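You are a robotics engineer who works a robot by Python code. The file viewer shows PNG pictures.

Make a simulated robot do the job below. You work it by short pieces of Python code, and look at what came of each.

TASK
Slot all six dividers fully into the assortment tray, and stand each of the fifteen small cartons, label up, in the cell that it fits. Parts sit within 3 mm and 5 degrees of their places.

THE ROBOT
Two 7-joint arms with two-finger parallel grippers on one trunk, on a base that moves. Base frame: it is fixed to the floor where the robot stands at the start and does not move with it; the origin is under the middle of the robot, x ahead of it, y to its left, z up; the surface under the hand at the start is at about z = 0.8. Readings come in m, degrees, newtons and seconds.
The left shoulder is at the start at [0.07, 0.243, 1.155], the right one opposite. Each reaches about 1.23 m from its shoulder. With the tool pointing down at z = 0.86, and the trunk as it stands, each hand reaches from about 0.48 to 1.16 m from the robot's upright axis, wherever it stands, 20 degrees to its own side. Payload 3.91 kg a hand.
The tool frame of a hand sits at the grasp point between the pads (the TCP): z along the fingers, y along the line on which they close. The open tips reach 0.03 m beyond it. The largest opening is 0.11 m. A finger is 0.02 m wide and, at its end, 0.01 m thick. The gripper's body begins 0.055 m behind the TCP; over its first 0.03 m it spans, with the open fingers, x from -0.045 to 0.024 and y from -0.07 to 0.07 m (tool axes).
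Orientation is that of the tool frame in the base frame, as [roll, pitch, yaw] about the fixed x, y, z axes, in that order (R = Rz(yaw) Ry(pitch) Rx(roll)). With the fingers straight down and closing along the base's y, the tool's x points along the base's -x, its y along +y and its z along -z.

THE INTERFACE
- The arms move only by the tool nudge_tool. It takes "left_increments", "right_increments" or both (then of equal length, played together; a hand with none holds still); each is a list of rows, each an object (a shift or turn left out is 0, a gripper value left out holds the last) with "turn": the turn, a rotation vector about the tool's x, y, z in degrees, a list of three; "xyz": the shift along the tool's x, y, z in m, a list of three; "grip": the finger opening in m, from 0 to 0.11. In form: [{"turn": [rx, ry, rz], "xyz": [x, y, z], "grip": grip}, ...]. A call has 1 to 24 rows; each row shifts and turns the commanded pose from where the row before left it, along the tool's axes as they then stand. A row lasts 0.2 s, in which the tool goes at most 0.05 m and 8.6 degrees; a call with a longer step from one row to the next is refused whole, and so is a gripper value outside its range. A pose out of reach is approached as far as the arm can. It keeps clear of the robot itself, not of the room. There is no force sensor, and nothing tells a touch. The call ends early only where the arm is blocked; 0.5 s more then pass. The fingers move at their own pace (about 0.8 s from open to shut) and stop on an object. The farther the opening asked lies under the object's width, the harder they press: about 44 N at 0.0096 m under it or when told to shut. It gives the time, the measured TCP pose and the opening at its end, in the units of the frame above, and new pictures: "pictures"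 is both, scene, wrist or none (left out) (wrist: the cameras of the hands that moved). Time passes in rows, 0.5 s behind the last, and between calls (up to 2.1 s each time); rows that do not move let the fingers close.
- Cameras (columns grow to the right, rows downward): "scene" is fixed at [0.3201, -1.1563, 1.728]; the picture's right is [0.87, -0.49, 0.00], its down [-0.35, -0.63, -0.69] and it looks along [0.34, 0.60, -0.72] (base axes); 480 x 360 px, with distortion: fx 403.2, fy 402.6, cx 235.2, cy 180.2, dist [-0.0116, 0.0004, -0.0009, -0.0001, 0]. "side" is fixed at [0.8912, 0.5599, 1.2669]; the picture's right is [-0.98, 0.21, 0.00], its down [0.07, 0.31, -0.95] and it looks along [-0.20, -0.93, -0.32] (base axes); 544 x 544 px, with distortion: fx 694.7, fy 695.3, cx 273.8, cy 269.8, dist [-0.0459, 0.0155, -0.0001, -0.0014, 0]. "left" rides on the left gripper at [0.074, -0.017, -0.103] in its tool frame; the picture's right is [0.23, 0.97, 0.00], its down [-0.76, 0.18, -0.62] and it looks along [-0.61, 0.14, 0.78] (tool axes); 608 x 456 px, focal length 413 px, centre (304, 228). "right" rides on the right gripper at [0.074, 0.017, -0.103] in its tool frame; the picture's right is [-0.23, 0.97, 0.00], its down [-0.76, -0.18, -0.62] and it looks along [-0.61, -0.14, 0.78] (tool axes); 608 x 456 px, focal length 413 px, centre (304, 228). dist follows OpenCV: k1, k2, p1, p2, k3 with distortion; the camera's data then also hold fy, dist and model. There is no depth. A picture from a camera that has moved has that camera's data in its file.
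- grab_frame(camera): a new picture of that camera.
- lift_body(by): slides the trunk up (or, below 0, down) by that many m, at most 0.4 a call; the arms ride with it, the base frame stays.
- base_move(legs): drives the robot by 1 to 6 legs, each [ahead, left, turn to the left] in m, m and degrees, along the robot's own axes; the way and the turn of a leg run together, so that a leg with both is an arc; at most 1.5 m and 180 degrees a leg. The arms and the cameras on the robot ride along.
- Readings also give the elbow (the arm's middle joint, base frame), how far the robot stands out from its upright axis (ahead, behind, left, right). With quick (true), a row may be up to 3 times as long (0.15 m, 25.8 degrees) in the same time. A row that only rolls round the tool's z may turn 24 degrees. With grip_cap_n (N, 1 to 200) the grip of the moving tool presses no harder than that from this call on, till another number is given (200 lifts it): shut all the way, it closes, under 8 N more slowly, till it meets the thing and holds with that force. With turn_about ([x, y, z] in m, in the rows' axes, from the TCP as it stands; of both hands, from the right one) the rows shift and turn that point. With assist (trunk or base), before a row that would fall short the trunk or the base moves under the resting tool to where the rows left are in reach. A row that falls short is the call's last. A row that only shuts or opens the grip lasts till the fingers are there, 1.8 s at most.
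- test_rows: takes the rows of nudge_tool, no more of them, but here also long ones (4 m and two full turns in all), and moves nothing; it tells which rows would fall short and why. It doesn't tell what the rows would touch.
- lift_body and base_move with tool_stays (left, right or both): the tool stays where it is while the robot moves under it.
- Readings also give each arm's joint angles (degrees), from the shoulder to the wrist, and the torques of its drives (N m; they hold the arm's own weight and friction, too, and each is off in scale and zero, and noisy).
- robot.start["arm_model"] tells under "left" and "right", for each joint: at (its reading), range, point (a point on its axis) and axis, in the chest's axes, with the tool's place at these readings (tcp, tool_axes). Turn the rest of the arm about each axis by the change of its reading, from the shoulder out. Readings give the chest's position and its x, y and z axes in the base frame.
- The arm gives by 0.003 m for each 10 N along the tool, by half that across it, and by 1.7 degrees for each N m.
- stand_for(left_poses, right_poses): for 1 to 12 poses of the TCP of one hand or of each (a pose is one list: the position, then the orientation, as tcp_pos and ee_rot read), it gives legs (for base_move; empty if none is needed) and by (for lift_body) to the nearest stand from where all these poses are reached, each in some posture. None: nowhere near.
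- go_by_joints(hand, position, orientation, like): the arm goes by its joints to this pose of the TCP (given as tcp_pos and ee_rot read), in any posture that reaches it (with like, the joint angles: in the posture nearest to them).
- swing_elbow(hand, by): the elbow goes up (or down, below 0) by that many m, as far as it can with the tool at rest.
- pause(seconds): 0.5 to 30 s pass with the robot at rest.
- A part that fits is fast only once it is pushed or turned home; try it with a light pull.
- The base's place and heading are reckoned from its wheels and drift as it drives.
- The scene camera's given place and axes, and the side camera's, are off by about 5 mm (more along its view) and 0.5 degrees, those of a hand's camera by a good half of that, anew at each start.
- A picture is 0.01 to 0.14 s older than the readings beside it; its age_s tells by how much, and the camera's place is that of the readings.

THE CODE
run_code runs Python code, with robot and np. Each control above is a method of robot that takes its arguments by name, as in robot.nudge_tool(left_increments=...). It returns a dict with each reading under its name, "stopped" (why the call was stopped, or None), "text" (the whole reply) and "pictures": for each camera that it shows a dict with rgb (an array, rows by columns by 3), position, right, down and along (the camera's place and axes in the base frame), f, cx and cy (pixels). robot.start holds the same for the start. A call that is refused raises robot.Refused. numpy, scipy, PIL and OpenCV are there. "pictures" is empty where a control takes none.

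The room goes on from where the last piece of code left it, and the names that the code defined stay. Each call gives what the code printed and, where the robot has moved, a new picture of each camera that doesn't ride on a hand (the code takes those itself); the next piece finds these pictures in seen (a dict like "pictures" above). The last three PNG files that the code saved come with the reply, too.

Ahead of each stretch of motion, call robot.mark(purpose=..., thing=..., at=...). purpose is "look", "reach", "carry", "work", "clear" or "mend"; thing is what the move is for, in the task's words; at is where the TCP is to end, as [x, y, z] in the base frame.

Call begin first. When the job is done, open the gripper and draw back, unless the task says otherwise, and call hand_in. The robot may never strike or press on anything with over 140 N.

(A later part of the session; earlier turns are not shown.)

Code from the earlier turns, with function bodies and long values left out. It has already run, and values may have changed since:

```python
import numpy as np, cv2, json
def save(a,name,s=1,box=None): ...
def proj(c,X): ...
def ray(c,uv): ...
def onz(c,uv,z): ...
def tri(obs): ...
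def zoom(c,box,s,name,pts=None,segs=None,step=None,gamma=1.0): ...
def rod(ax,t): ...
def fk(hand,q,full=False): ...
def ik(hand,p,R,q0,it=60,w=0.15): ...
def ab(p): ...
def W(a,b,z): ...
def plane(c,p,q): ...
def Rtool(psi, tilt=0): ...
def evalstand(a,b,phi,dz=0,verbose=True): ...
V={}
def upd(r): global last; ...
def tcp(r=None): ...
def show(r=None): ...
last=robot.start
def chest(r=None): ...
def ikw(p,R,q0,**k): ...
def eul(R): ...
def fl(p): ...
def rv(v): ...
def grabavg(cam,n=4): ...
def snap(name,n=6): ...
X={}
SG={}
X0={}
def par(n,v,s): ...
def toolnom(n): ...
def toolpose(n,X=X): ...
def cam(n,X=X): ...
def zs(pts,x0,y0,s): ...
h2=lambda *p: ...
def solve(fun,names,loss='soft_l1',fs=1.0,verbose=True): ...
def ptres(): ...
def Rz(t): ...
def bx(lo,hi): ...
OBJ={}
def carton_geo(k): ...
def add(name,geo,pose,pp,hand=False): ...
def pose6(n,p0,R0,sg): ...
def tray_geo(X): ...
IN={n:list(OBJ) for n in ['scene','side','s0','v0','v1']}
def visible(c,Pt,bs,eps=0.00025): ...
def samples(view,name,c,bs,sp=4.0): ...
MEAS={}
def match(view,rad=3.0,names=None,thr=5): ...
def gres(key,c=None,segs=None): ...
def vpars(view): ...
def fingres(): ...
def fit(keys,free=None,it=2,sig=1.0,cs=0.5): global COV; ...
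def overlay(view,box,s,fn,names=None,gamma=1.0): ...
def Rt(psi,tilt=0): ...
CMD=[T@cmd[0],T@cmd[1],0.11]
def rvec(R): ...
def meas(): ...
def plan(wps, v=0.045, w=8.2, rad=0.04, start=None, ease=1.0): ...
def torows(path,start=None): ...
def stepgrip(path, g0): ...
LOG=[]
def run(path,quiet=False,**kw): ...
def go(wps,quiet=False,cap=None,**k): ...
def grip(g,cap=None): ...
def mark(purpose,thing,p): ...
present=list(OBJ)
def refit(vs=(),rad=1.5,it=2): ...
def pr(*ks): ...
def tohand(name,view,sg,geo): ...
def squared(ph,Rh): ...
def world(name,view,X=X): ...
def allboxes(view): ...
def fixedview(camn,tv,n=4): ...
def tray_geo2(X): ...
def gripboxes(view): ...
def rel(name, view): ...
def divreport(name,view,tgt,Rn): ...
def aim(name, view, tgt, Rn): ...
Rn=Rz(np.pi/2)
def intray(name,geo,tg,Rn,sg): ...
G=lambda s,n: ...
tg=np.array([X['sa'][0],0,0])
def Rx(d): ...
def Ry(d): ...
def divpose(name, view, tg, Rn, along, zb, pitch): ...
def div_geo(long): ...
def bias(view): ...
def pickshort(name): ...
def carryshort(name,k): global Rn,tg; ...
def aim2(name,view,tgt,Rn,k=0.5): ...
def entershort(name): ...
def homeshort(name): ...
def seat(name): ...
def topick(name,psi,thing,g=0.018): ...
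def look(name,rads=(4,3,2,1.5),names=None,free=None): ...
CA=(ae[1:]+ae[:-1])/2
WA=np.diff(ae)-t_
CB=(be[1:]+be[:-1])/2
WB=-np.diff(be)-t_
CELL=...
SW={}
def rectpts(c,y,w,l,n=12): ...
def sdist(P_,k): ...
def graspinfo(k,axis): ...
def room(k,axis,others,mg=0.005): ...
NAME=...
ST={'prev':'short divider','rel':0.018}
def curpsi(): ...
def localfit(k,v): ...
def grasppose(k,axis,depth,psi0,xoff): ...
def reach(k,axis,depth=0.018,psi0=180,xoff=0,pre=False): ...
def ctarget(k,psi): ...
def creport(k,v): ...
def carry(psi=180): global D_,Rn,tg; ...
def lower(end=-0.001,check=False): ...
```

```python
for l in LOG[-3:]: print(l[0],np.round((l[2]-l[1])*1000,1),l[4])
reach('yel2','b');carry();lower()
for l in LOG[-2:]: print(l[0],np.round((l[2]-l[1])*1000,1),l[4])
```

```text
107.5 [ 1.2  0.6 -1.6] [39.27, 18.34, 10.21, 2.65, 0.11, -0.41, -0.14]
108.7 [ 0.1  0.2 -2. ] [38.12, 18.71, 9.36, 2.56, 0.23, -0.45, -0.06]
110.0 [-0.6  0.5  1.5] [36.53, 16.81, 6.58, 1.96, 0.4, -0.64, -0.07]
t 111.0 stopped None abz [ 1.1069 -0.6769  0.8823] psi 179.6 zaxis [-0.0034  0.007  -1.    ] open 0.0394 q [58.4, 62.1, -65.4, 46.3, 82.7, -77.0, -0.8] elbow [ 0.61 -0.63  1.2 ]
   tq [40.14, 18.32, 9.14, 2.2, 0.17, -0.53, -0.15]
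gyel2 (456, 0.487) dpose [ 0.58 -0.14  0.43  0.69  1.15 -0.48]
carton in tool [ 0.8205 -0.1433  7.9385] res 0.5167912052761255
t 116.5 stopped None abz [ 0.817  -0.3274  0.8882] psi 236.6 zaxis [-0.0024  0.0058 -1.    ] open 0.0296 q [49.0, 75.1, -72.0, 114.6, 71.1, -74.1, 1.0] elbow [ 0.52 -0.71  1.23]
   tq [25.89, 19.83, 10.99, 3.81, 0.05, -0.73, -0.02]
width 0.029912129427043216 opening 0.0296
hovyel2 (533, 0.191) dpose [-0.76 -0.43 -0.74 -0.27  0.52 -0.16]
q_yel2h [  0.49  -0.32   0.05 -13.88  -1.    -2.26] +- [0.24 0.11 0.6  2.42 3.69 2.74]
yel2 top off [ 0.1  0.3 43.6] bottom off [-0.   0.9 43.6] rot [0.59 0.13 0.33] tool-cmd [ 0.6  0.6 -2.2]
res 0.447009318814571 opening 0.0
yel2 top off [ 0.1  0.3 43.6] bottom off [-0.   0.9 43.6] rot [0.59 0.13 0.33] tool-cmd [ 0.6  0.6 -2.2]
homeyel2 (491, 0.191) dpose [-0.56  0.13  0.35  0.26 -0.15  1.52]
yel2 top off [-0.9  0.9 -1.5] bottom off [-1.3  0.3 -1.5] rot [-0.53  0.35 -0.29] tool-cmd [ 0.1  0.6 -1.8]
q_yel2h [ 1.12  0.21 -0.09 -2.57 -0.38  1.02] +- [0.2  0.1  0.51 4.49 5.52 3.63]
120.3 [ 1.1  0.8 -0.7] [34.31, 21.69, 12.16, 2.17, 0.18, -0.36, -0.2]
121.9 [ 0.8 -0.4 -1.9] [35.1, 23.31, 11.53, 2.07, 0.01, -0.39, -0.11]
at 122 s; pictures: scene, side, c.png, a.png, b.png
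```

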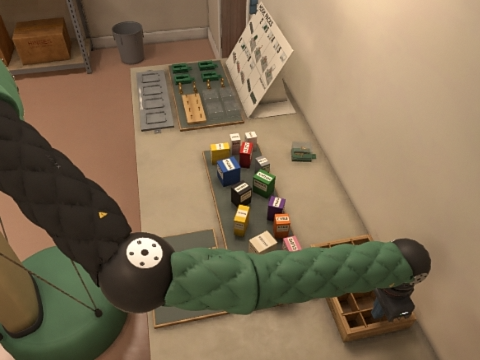

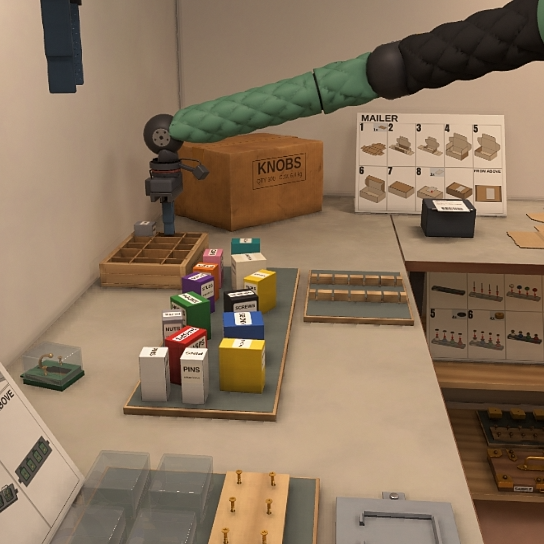

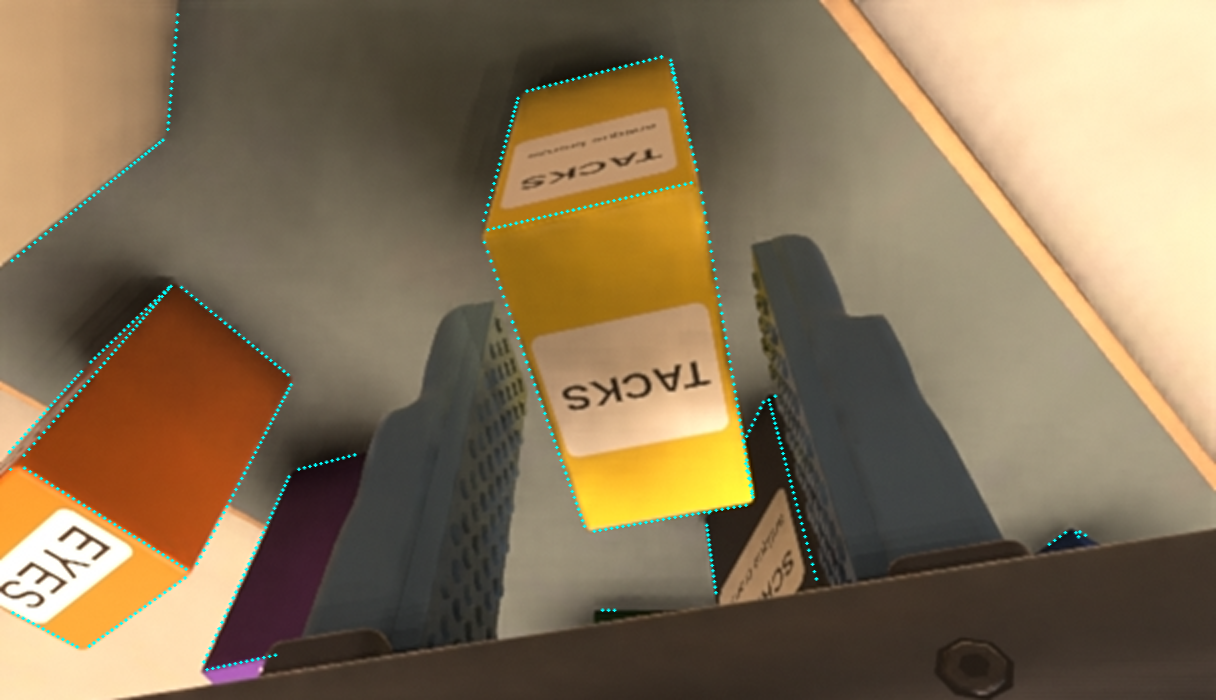

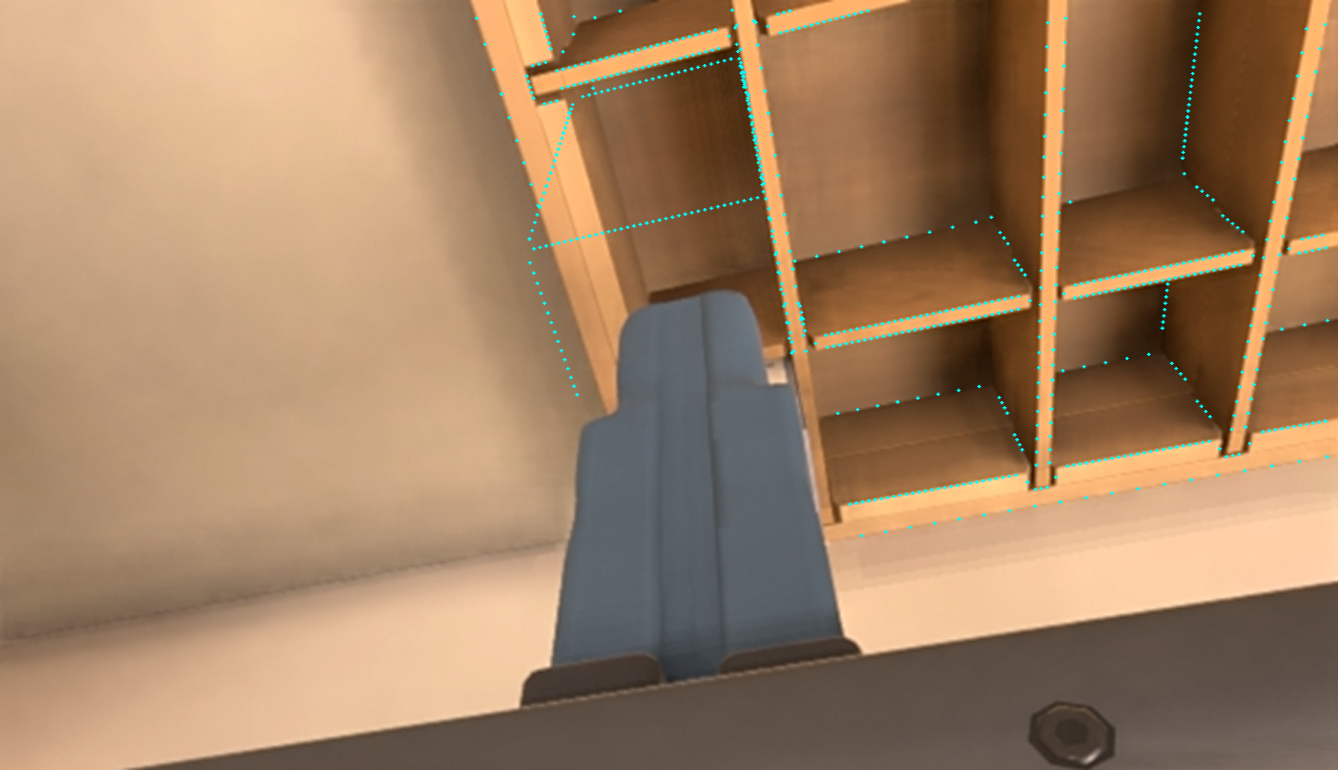

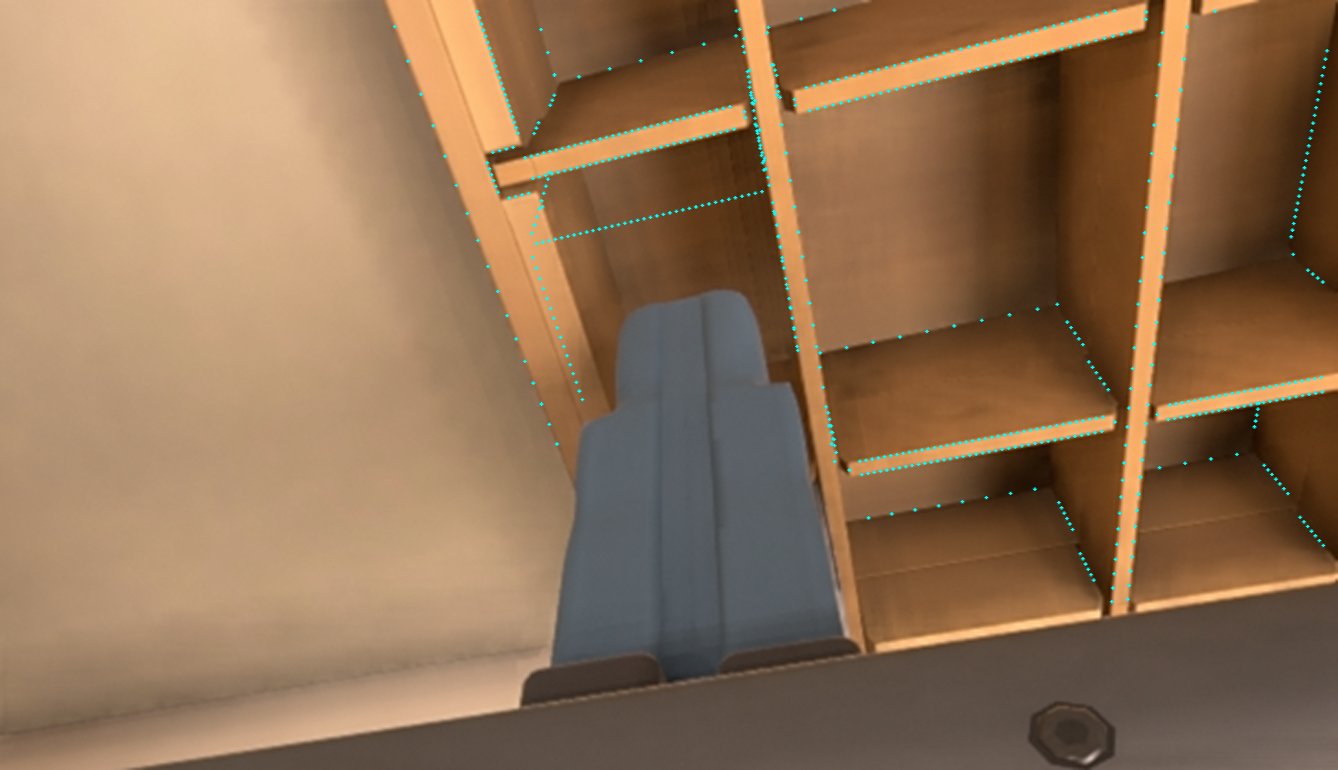

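```python
for q in list(MEAS):
    if q[1]=='yel2h': MEAS.pop(q)
for v in ['hovyel2','homeyel2']: IN[v].remove('yel2h')
def onmat(k):
    # a fresh instance for a carton that has moved on the mat
    old=k+'_old%d'%len(OBJ);X['m_'+old]=X['m_'+k].copy();X0['m_'+old]=X0['m_'+k].copy();SG['m_'+old]=SG['m_'+k].copy()
    add(old,carton_geo(k),(lambda X:(np.array([X['m_'+old][0],X['m_'+old][1],X['zm'][0]+X['ch'][0]+X['h_'+k][0]]),Rz(X['m_'+old][2]))),['m_'+old,'zm'])
    for q in list(MEAS):
        if q[1]==k: MEAS[(q[0],old)]=MEAS.pop(q)
    for v in IN: IN[v]=[old if n==k else n for n in IN[v]]
    X0['m_'+k]=X['m_'+k].copy()
onmat('yel2');present[present.index('yel2t')]='yel2';m0=X['m_yel2'].copy()
s1=fixedview('side','homeyel2',6);s2=fixedview('scene','homeyel2',6)
overlay(s2,(215,185,275,245),12,'a.png',names=['yel2']);overlay(s1,(225,255,290,325),11,'b.png',names=['yel2'])
for rad in(3,3,2,2,1.5):
    match(s1,rad,['yel2']);match(s2,rad,['yel2']);r=fit([(s1,'yel2'),(s2,'yel2')],free=['m_yel2'])
print(r,(X['m_yel2']-m0)*[1000,1000,57.3],COV['m_yel2']*[1000,1000,57.3])
overlay(s2,(215,185,275,245),12,'c.png',names=['yel2'])
print(last['text'])
```

```text
(44, 0.157) [-0.2838 -8.0553  5.4571] [0.4102 0.8587 1.0691]
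clock: 121.9
left_tcp_pos: [0.9418, -0.1016, 1.2549]
left_ee_rot: [179.8, -0.1, -180.0]
left_opening: 0.1102
left_joint angles: [91.1, 20.6, -78.7, 83.2, -90.8, 101.4, -117.5]
left_joint torques: [54.48, 2.7, 18.35, 0.5, 0.1, 0.12, 0.3]
left_elbow: [0.6695, 0.32, 1.3543]
right_tcp_pos: [0.8134, -0.9569, 0.8816]
right_ee_rot: [-179.2, -0.3, 162.6]
right_opening: 0.0
right_joint angles: [53.5, 69.1, -65.4, 59.1, 83.6, -74.9, 5.6]
right_joint torques: [35.1, 23.31, 11.53, 2.07, 0.01, -0.39, -0.11]
right_elbow: [0.3409, -0.8135, 1.2155]
right joints allow a turn about the tool's z of: [160.0, -170.0]
trunk travel left (down, up): [-0.78, 0.16]
robot x, y, heading: [0.084, -0.076, -0.2]
stands out: [0.92, 0.27, 0.481, 0.939]
chest position: [0.0938, -0.0833, 1.3365]
chest axes: [[1.0, -0.0001, -0.01], [0.0001, 1.0, 0.0047], [0.01, -0.0047, 0.9999]]
at 122 s; pictures: a.png, b.png, c.png
```

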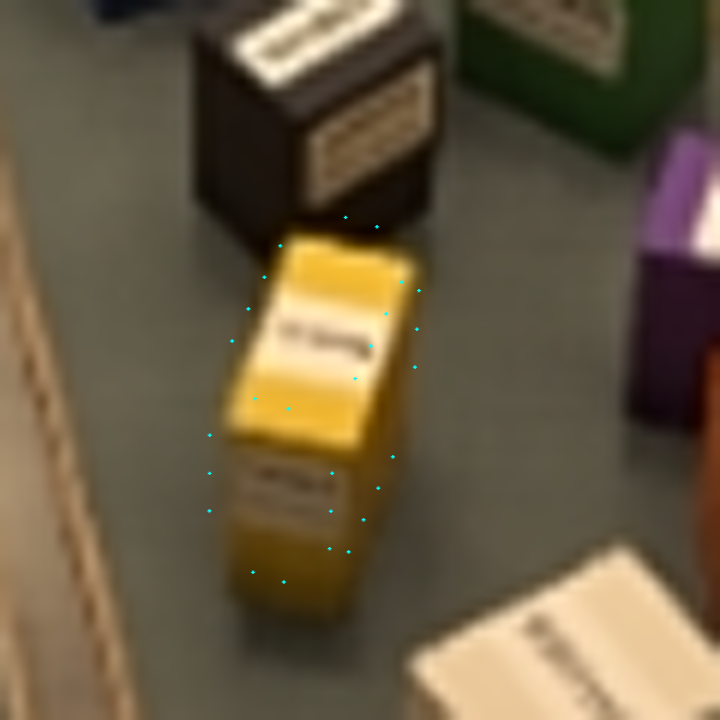

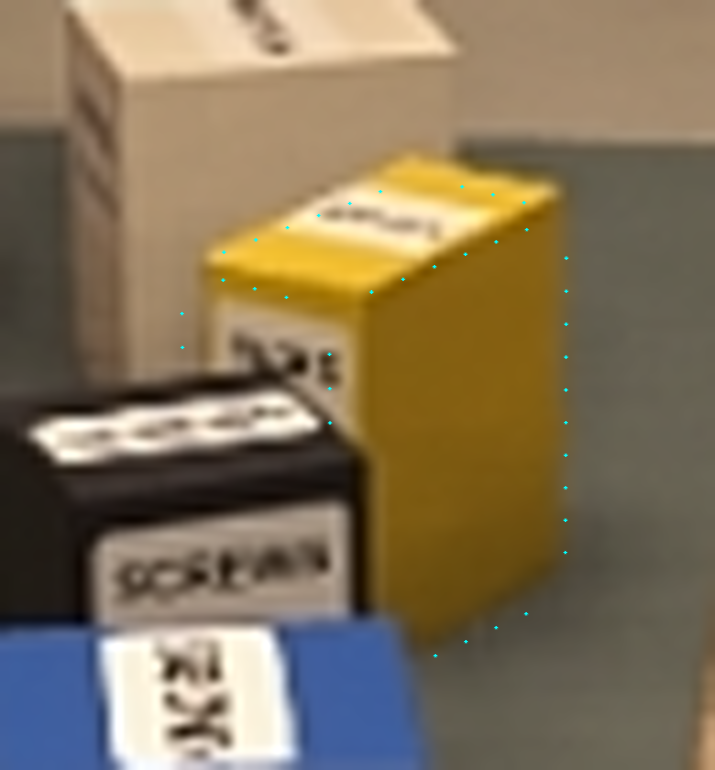

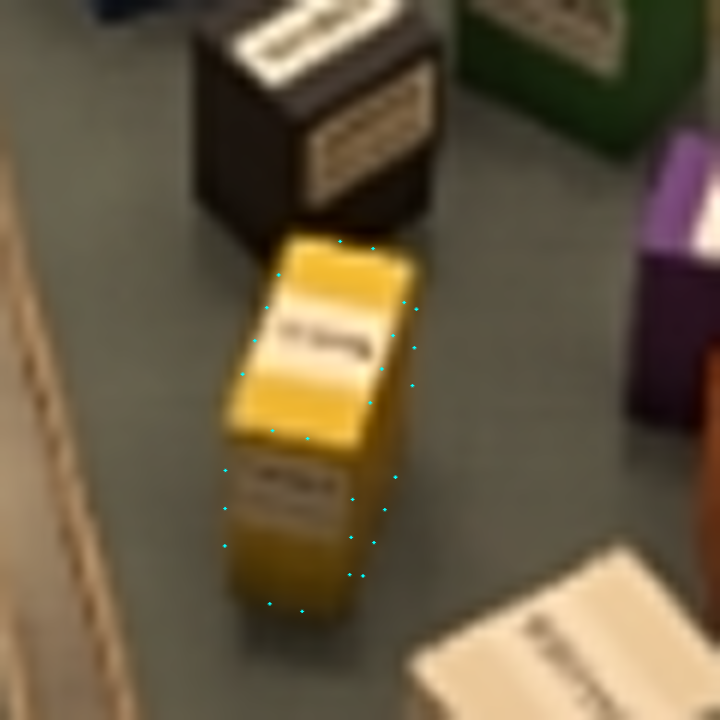

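```python
def reach(k,axis,depth=0.021,psi0=180,xoff=0,pre=False,cap=35,mend=False):
    pg,R,w,psi=grasppose(k,axis,depth,psi0,xoff);p0=CMD[0].copy();go_=w+0.012
    ST.update(k=k,axis=axis,depth=depth,w=w)
    if not mend: mark('clear',ST['prev'],[p0[0],p0[1],0.955]);grip(ST['rel'])
    mark('mend' if mend else 'reach',NAME[k],pg)
    end=pg+[0,0,depth+0.02] if pre else pg
    go([dict(p=[p0[0],p0[1],0.955],r=0.03),dict(p=[pg[0],pg[1],0.96],R=R,g=go_,r=0.028 if not pre else 0.02),dict(p=end,v=0.024)],quiet=True)
    if pre:
        v='pre'+k+'_%d'%len(V);look(v,rads=(5,4,3,2),names=[n for n in present if n!=k])
        for rad in(8,6,4,3,2,1.5):
            match(v,rad,[k]);fit([q for q in MEAS if q[0]==v],free=['v_'+v,'m_'+k],cs=max(.5,rad/3))
        pg2,R,w,psi=grasppose(k,axis,depth,psi0,xoff);print('moved by',(pg2-pg)*1000,psi,'res',np.median(np.abs(gres((v,k)))))
        overlay(v,(0,0,608,350),2,'c.png')
        assert np.linalg.norm(pg2-pg)<0.005 and np.median(np.abs(gres((v,k))))<0.7
        pg=pg2;bp,bR=bias(v);pg=pg-0.5*bp
        go([dict(p=pg+[0,0,depth+0.006],R=R,v=0.012,r=0.005),dict(p=pg,v=0.02)],quiet=True)
    v='g'+k+'_%d'%len(V);ST['gv']=v;look(v,rads=(5,4,3,2,1.5));ph,Rh=tohand(k,v,0,0);print('carton in tool',ph*1000,'res',np.median(np.abs(gres((v,k)))))
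    if not pre: overlay(v,(0,0,608,350),2,'c.png')
    assert abs(ph[1])<0.004
    grip(0.0,cap=cap);print('width',w,'opening',last['right_opening']);assert w-0.0045<last['right_opening']<w+0.0015
    z=Rh[:,2].copy();z[1]=0;z/=np.linalg.norm(z);j=int(abs(Rh[1,1])>abs(Rh[1,0]));e=np.array([0,np.sign(Rh[1,j]),0])
    Rq=np.stack([np.cross(e,z),e,z],1) if j==1 else np.stack([e,np.cross(z,e),z],1)
    add(k+'h',carton_geo(k),*pose6('q_'+k+'h',ph*[1,0,1],Rq,[.0015,.0003,.0007,.005,.006,.004]),hand=True)
    present[present.index(k)]=k+'h'
def held(): assert abs(last['right_opening']-ST['w'])<0.003,'carton lost'
def carry(psi=180,liftcheck=False):
    global tg,Rn,D_
    k=ST['k'];h=k+'h';tg,Rn,D_=ctarget(k,psi);p0=CMD[0].copy()
    pw,Rw=aim2(h,ST['gv'],tg+[0,0,D_+0.006],Rn,k=0);pw=pw+[0,0,0.001];zt=0.92+X['ch'][0]+0.028-ST['depth']
    mark('carry',NAME[k],pw-[0,0,D_+0.006])
    w0=[dict(p=p0+[0,0,0.012],v=0.012,r=0)]
    if liftcheck:
        go(w0+[dict(p=p0+[0,0,0.03],v=0.02)]);held();w0=[]
        v='lift'+k+'_%d'%len(V);look(v,free=['q_'+h],rads=(5,4,3,2,1.5));pr('q_'+h)
    go(w0+[dict(p=[p0[0],p0[1],zt],v=0.028,r=0.035),dict(p=[pw[0],pw[1],zt],R=Rw,r=0.028,v=0.04),dict(p=pw,v=0.022)],quiet=True)
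    held()
    v='hov'+k+'_%d'%len(V);ST['hv']=v;look(v,free=['q_'+h],rads=(5,4,3,2,1.5));pr('q_'+h);print('res',np.median(np.abs(gres((v,h)))),'opening',last['right_opening'],'tq',last['right_joint torques'])
    overlay(v,(0,0,608,350),2,'a.png',gamma=0.9)
def lower(end=-0.0015):
    k=ST['k'];h=k+'h';v=ST['hv'];held()
    t,b,d=creport(k,v);assert np.abs(b[:2]).max()<0.004 and np.abs(d).max()<2 and np.median(np.abs(gres((v,h))))<0.7
    assert np.abs(X['q_'+h][:3]).max()<0.003 and b[2]>D_+0.003
    p,R=aim2(h,v,tg+[0,0,D_+0.0025],Rn);pe=p-[0,0,D_+0.0025-end]
    go([dict(p=p,R=R,v=0.003,r=0.001),dict(p=p-[0,0,0.008],v=0.007,r=0),dict(p=pe,v=0.012)],quiet=True);held()
    v='home'+k+'_%d'%len(V);look(v);t,b,d=creport(k,v);print('res',np.median(np.abs(gres((v,h)))),'tq',last['right_joint torques'])
    overlay(v,(0,0,608,350),2,'b.png',gamma=0.9)
    assert abs(t[2]-max(end,0))<0.0025 and np.median(np.abs(gres((v,h))))<0.8
    intray(k+'t',carton_geo(k),tg+[t[0],t[1],0],Rn,[.001,.001,.001,.005,.005,.02]);present[present.index(h)]=k+'t'
    ST.update(prev=NAME[k],rel=ST['w']+0.010)
reach('yel2','b',pre=True,mend=True);carry(liftcheck=True)
```

```text
preyel2_70 (377, 0.328) dpose [ 0.65 -0.4   0.31 -0.14  0.37  0.36]
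moved by [-0.4279 -0.2436  0.    ] 242.7723896081244 res 0.21744170060599696
gyel2_71 (471, 0.442) dpose [ 0.57 -0.11  0.35 -0.37  0.06 -1.27]
carton in tool [ 0.2083 -0.2442  5.4751] res 0.40066383716324167
t 127.1 stopped None abz [ 0.8165 -0.3359  0.884 ] psi 242.9 zaxis [-0.0063 -0.0007 -1.    ] open 0.0292 q [47.7, 75.4, -71.4, 114.2, 70.9, -73.8, -6.2] elbow [ 0.51 -0.71  1.23]
   tq [28.12, 18.46, 13.01, 5.19, 0.3, -0.49, -0.17]
width 0.029912129427043216 opening 0.0292
t 128.8 stopped None abz [ 0.8161 -0.3367  0.914 ] psi 243.0 zaxis [-0.0047 -0.0015 -1.    ] open 0.0292 q [49.0, 76.7, -70.0, 116.0, 72.6, -76.0, -6.1] elbow [ 0.51 -0.72  1.24]
   rows 3 err mm [-0.6 -0.4 -1.7] deg [-0.09  0.27  0.23] tq [26.66, 19.83, 13.14, 5.52, 0.18, -0.23, -0.04]
liftyel2_72 (528, 0.361) dpose [-0.08 -0.55  0.14  0.47  0.33 -0.62]
q_yel2h [ 0.29 -0.01  0.9  -1.21  3.55 -1.56] +- [0.17 0.07 0.22 2.27 2.7  2.27]
hovyel2_73 (594, 0.218) dpose [-0.59 -0.32 -0.46  0.42  0.02 -0.31]
q_yel2h [ 0.54  0.02  1.07  0.27  0.39 -0.77] +- [0.14 0.07 0.23 2.35 2.1  2.24]
res 0.3014500737754738 opening 0.0292 tq [34.15, 21.99, 12.5, 1.84, 0.17, -0.46, -0.17]
at 133 s; pictures: scene, side, c.png, a.png
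```

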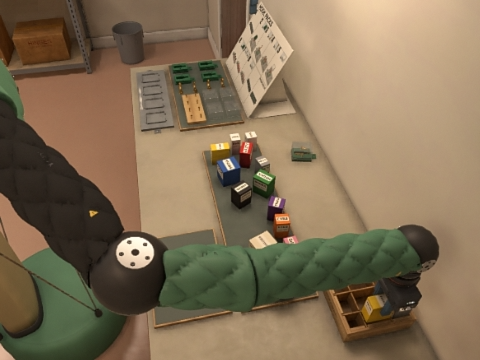

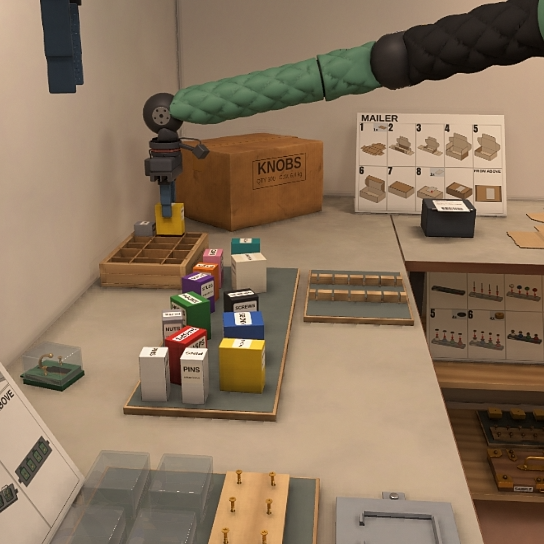

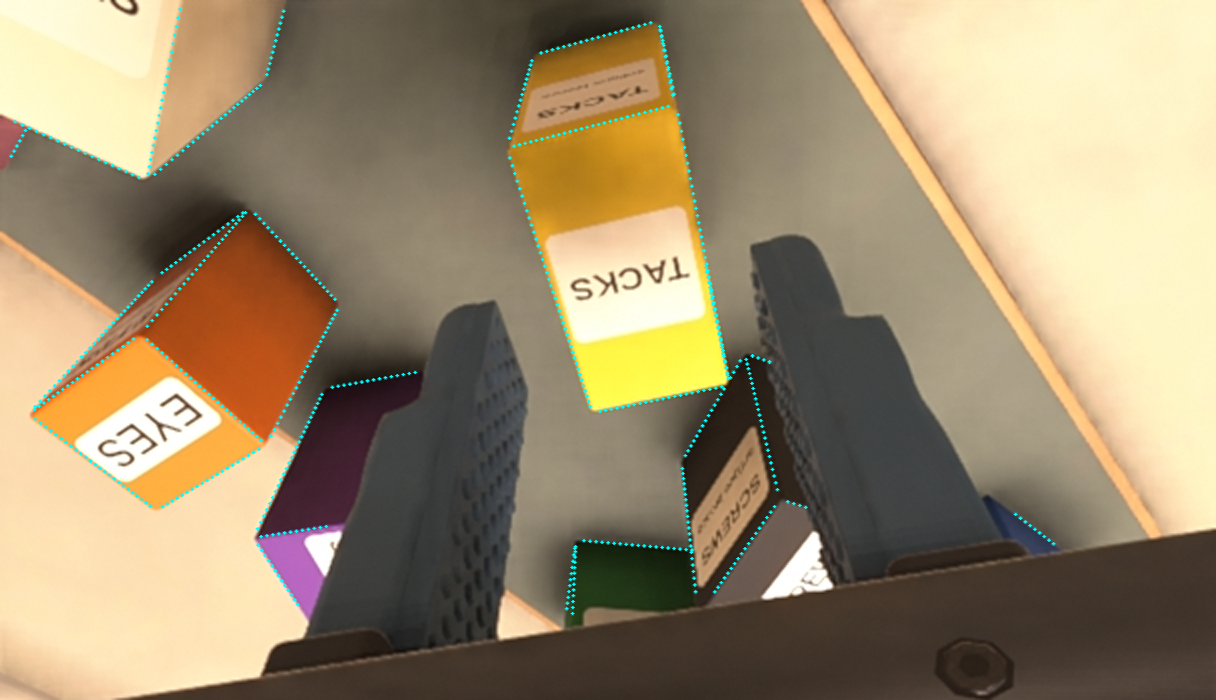

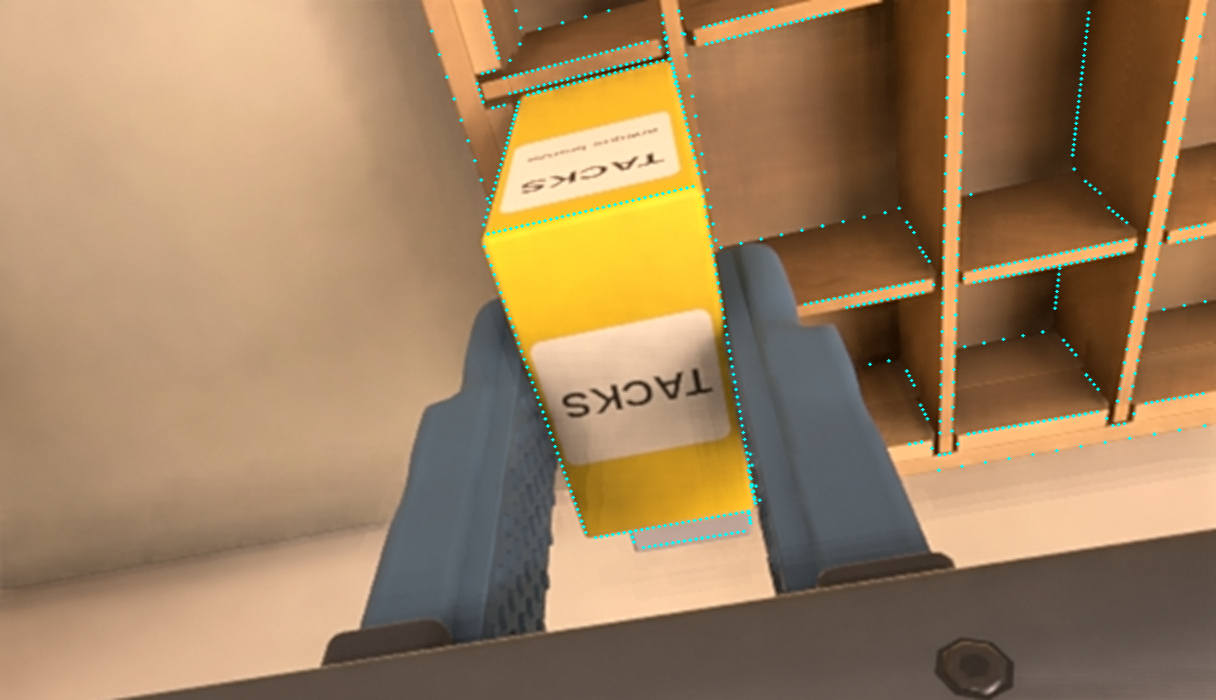

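```python
lower()
CELL['white1'],CELL['white2']=(0,4),(0,0)
reach('white1','b',pre=True);carry()
```

```text
yel2 top off [-1.1  1.8 44.1] bottom off [-1.3  1.4 44.1] rot [-0.34  0.17  0.2 ] tool-cmd [-0.6  1.8 -1.7]
homeyel2_74 (577, 0.232) dpose [-0.46  0.59  1.11  1.05 -0.07  0.53]
yel2 top off [ 0.   0.6 -0.4] bottom off [ 0.   0.4 -0.4] rot [-0.21  0.    0.28] tool-cmd [-0.3  1.5  0.3]
res 0.33189819753137906 tq [31.69, 22.09, 9.03, 1.26, 0.09, -0.84, -0.2]
t 135.0 stopped None abz [ 1.0559 -0.6768  0.8792] psi 180.1 zaxis [-0.0052 -0.0052 -1.    ] open 0.0402 q [53.2, 69.0, -65.2, 58.7, 84.1, -74.8, 4.6] elbow [ 0.56 -0.67  1.21]
   tq [34.02, 21.82, 9.71, 2.1, 0.2, -0.34, -0.07]
prewhite1_75 (306, 0.702) dpose [-0.06 -0.46 -0.69  0.52 -0.12  0.36]
moved by [-0.5274  0.2511  0.    ] 185.6209160047647 res 0.43519567157123606
gwhite1_76 (383, 0.689) dpose [-1.16  0.29  0.51  0.44  0.61  1.42]
carton in tool [-0.7574 -1.2101  6.6111] res 0.6630429131812019
t 142.7 stopped None abz [ 0.9207 -0.0134  0.8855] psi 185.8 zaxis [-0.0019  0.0016 -1.    ] open 0.0288 q [59.0, 41.1, -73.6, 95.1, 66.4, -86.9, 62.4] elbow [ 0.69 -0.47  1.12]
   tq [47.54, 2.81, 13.81, 6.92, 0.27, -0.49, -0.05]
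width 0.029597004485321196 opening 0.0288
hovwhite1_77 (747, 0.271) dpose [-0.04 -0.79 -0.28  0.01 -0.83  0.74]
q_white1h [ 0.78 -0.07 -0.38 -3.6  -0.55  1.89] +- [0.21 0.08 0.32 2.27 2.69 3.04]
res 0.3536275615874271 opening 0.0288 tq [29.16, 24.51, 13.51, 1.19, -0.05, -0.4, -0.12]
at 149 s; pictures: scene, side, b.png, c.png, a.png
```

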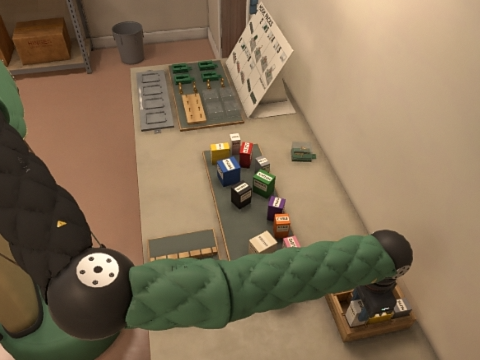

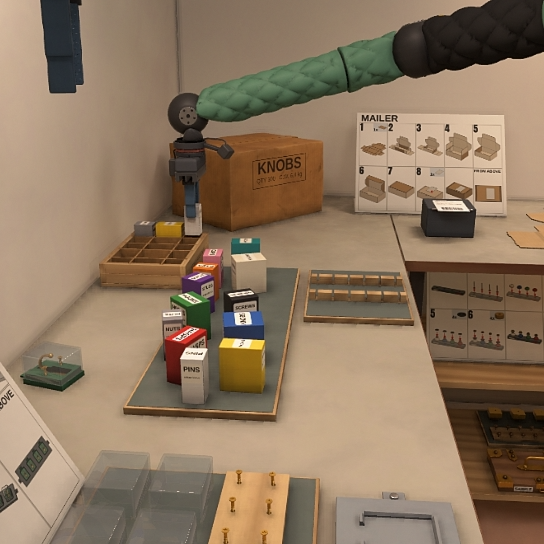

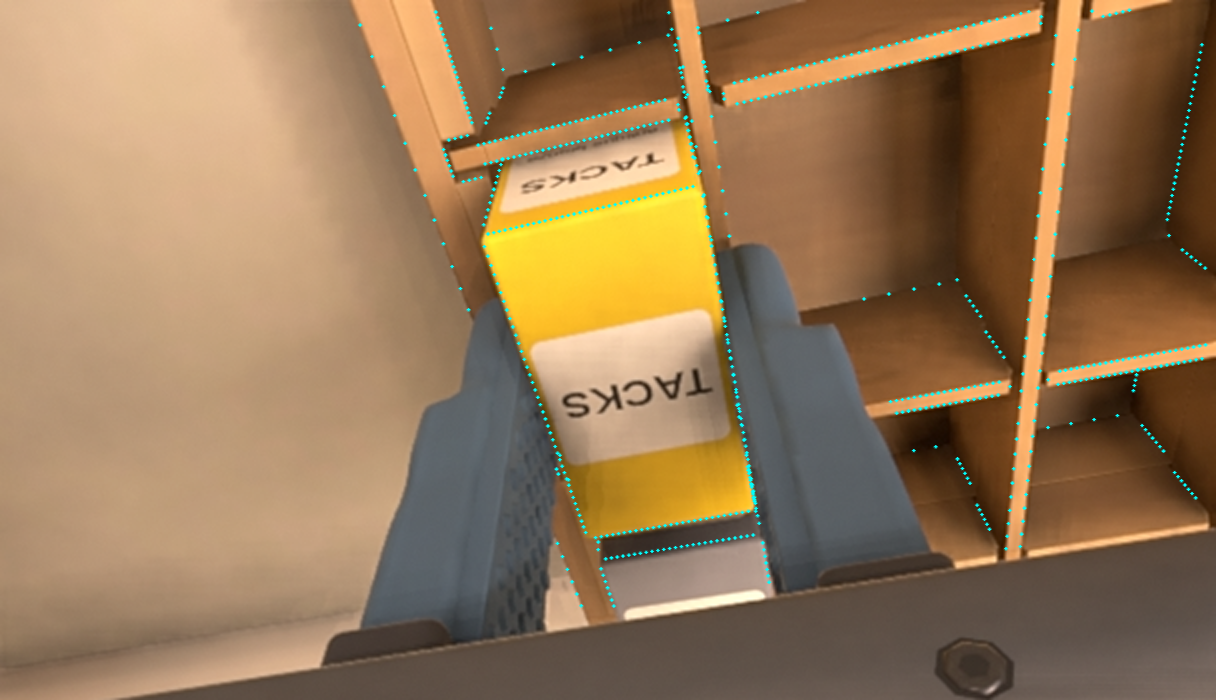

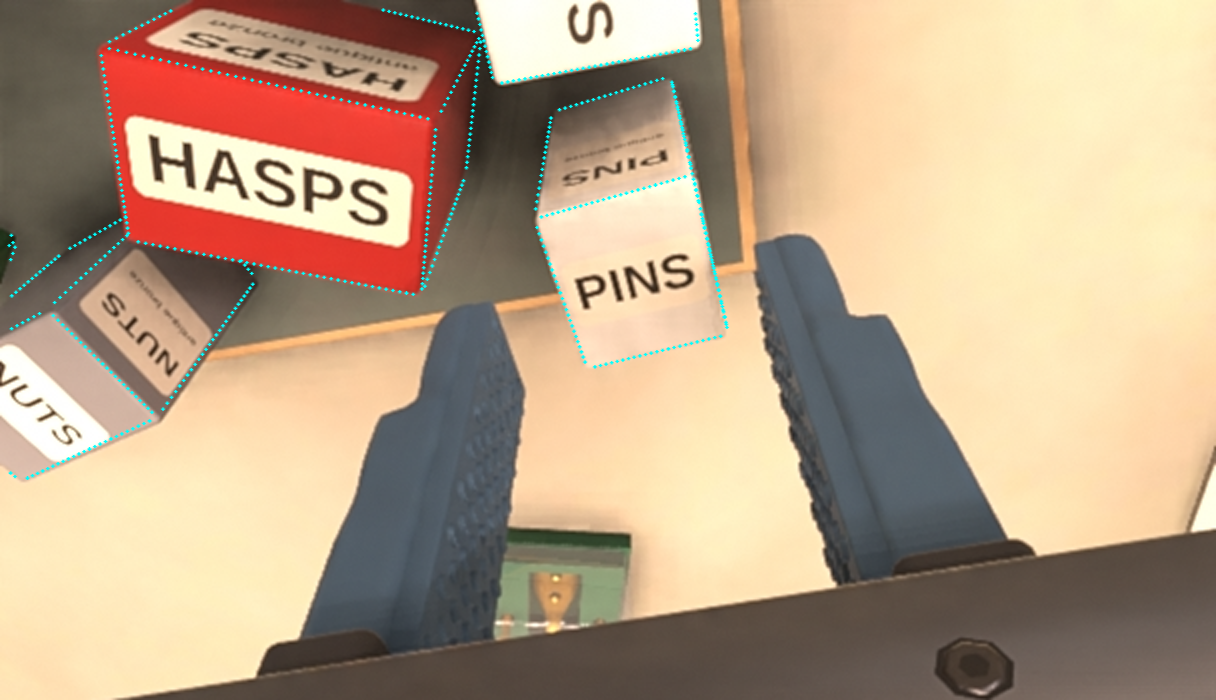

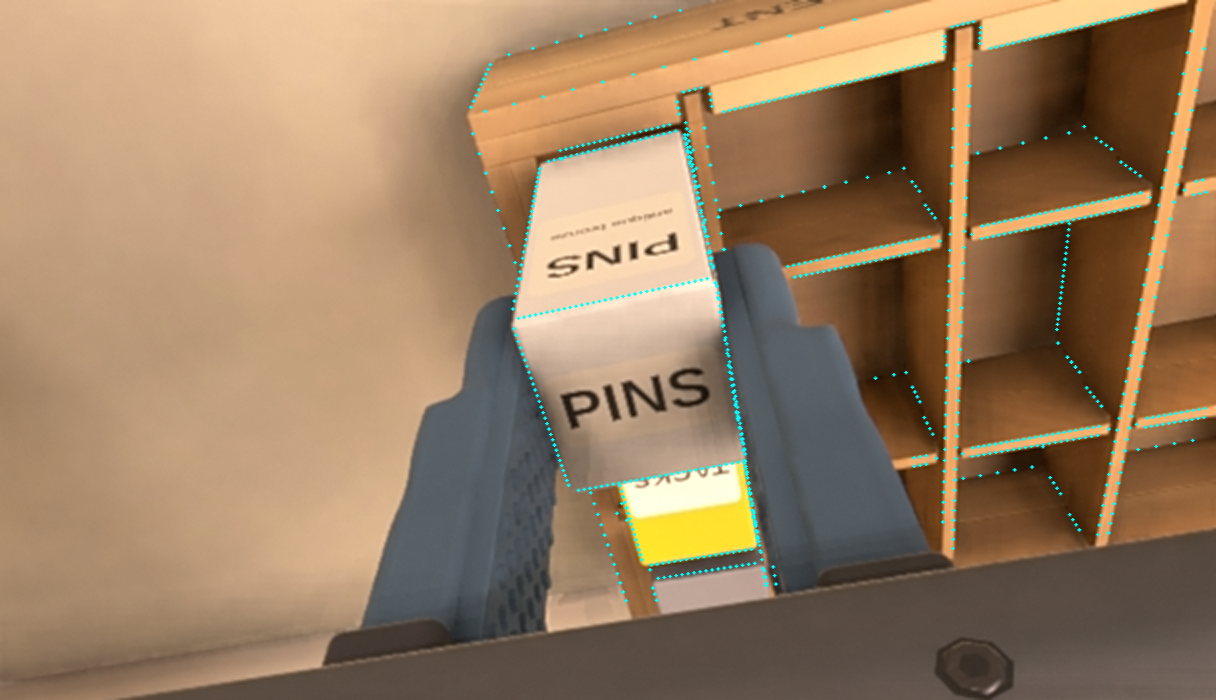

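```python
NAME['red']='red HASPS carton'
lower()
def matfit():
    vs=[v for v in IN if 'p' in V[v] and any((v,k) in MEAS for k in present if k in CELL)]
    ks=[k for k in present if k in CELL]
    for v in vs[-4:]: match(v,2.5,[k for k in ks if k in IN[v]])
    fit([q for q in MEAS if q[1] in ks or q[0] in vs],free=['m_'+k for k in ks]+['d_'+k for k in ks]+['v_'+v for v in vs],it=2)
    for k in ks: print(k,np.round(X['d_'+k]*1000,1),np.round(COV['m_'+k]*[1000,1000,57.3],2),end='; ')
    print()
matfit()
reach('purple','b',xoff=0.004);carry()
```

```text
white1 top off [-1.7  0.2 44.7] bottom off [-1.7  0.1 44.7] rot [-0.07  0.05  0.06] tool-cmd [-0.9  0.3 -2.5]
homewhite1_78 (494, 0.335) dpose [-0.44 -0.28 -0.73 -1.01 -0.1   1.27]
white1 top off [0.2 0.1 0.4] bottom off [0.2 0.1 0.4] rot [ 0.01 -0.02  0.05] tool-cmd [-0.3  0.2  0.7]
res 0.5803212150932842 tq [25.84, 23.21, 9.93, 2.0, 0.28, -0.29, -0.15]
white2 [34.  29.4] [0.12 0.09 0.3 ]; yel1 [57.5 29.8] [0.21 0.5  0.98]; red [53.4 33.6] [0.09 0.13 0.19]; gray1 [41.6 28.8] [0.16 0.26 0.41]; blue [57.  53.5] [0.14 0.3  0.31]; green [53.5 41.4] [0.15 0.19 0.36]; black [44.9 41.3] [0.11 0.14 0.25]; purple [41.1 36.9] [0.12 0.13 0.31]; orange [37.4 33.6] [0.09 0.06 0.12]; cream [57.9 46. ] [0.05 0.04 0.09]; pink [45.8 33.6] [0.13 0.08 0.27]; teal [57.6 37.4] [0.08 0.08 0.2 ]; 
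t 151.1 stopped None abz [ 1.0036 -0.6768  0.8802] psi 179.9 zaxis [-0.0052  0.     -1.    ] open 0.0402 q [50.0, 75.5, -67.2, 68.9, 86.7, -71.3, 9.1] elbow [ 0.52 -0.71  1.24]
   tq [28.75, 23.87, 10.29, 1.34, 0.49, -0.26, -0.07]
gpurple_79 (470, 0.267) dpose [-0.26  0.14 -0.63  0.48  0.03 -0.15]
carton in tool [-4.2679 -0.0502  4.9771] res 0.1925107893675808
t 155.4 stopped None abz [ 0.9183 -0.316   0.8844] psi 150.8 zaxis [-0.0041 -0.0037 -1.    ] open 0.0371 q [51.4, 67.1, -69.0, 101.2, 72.6, -78.1, 79.5] elbow [ 0.57 -0.67  1.19]
   tq [33.35, 16.31, 13.19, 5.13, 0.26, -0.5, -0.05]
width 0.036882848060745925 opening 0.0371
hovpurple_80 (775, 0.23) dpose [ 0.22 -0.61  0.08 -0.3   0.05 -1.08]
q_purpleh [ 1.15  0.12 -0.73 -2.17 -4.92  0.04] +- [0.17 0.07 0.23 2.81 2.61 2.94]
res 0.1795397865755334 opening 0.0371 tq [40.76, 17.84, 11.35, 3.55, 0.27, -0.63, -0.08]
at 159 s; pictures: scene, side, b.png, c.png, a.png
```

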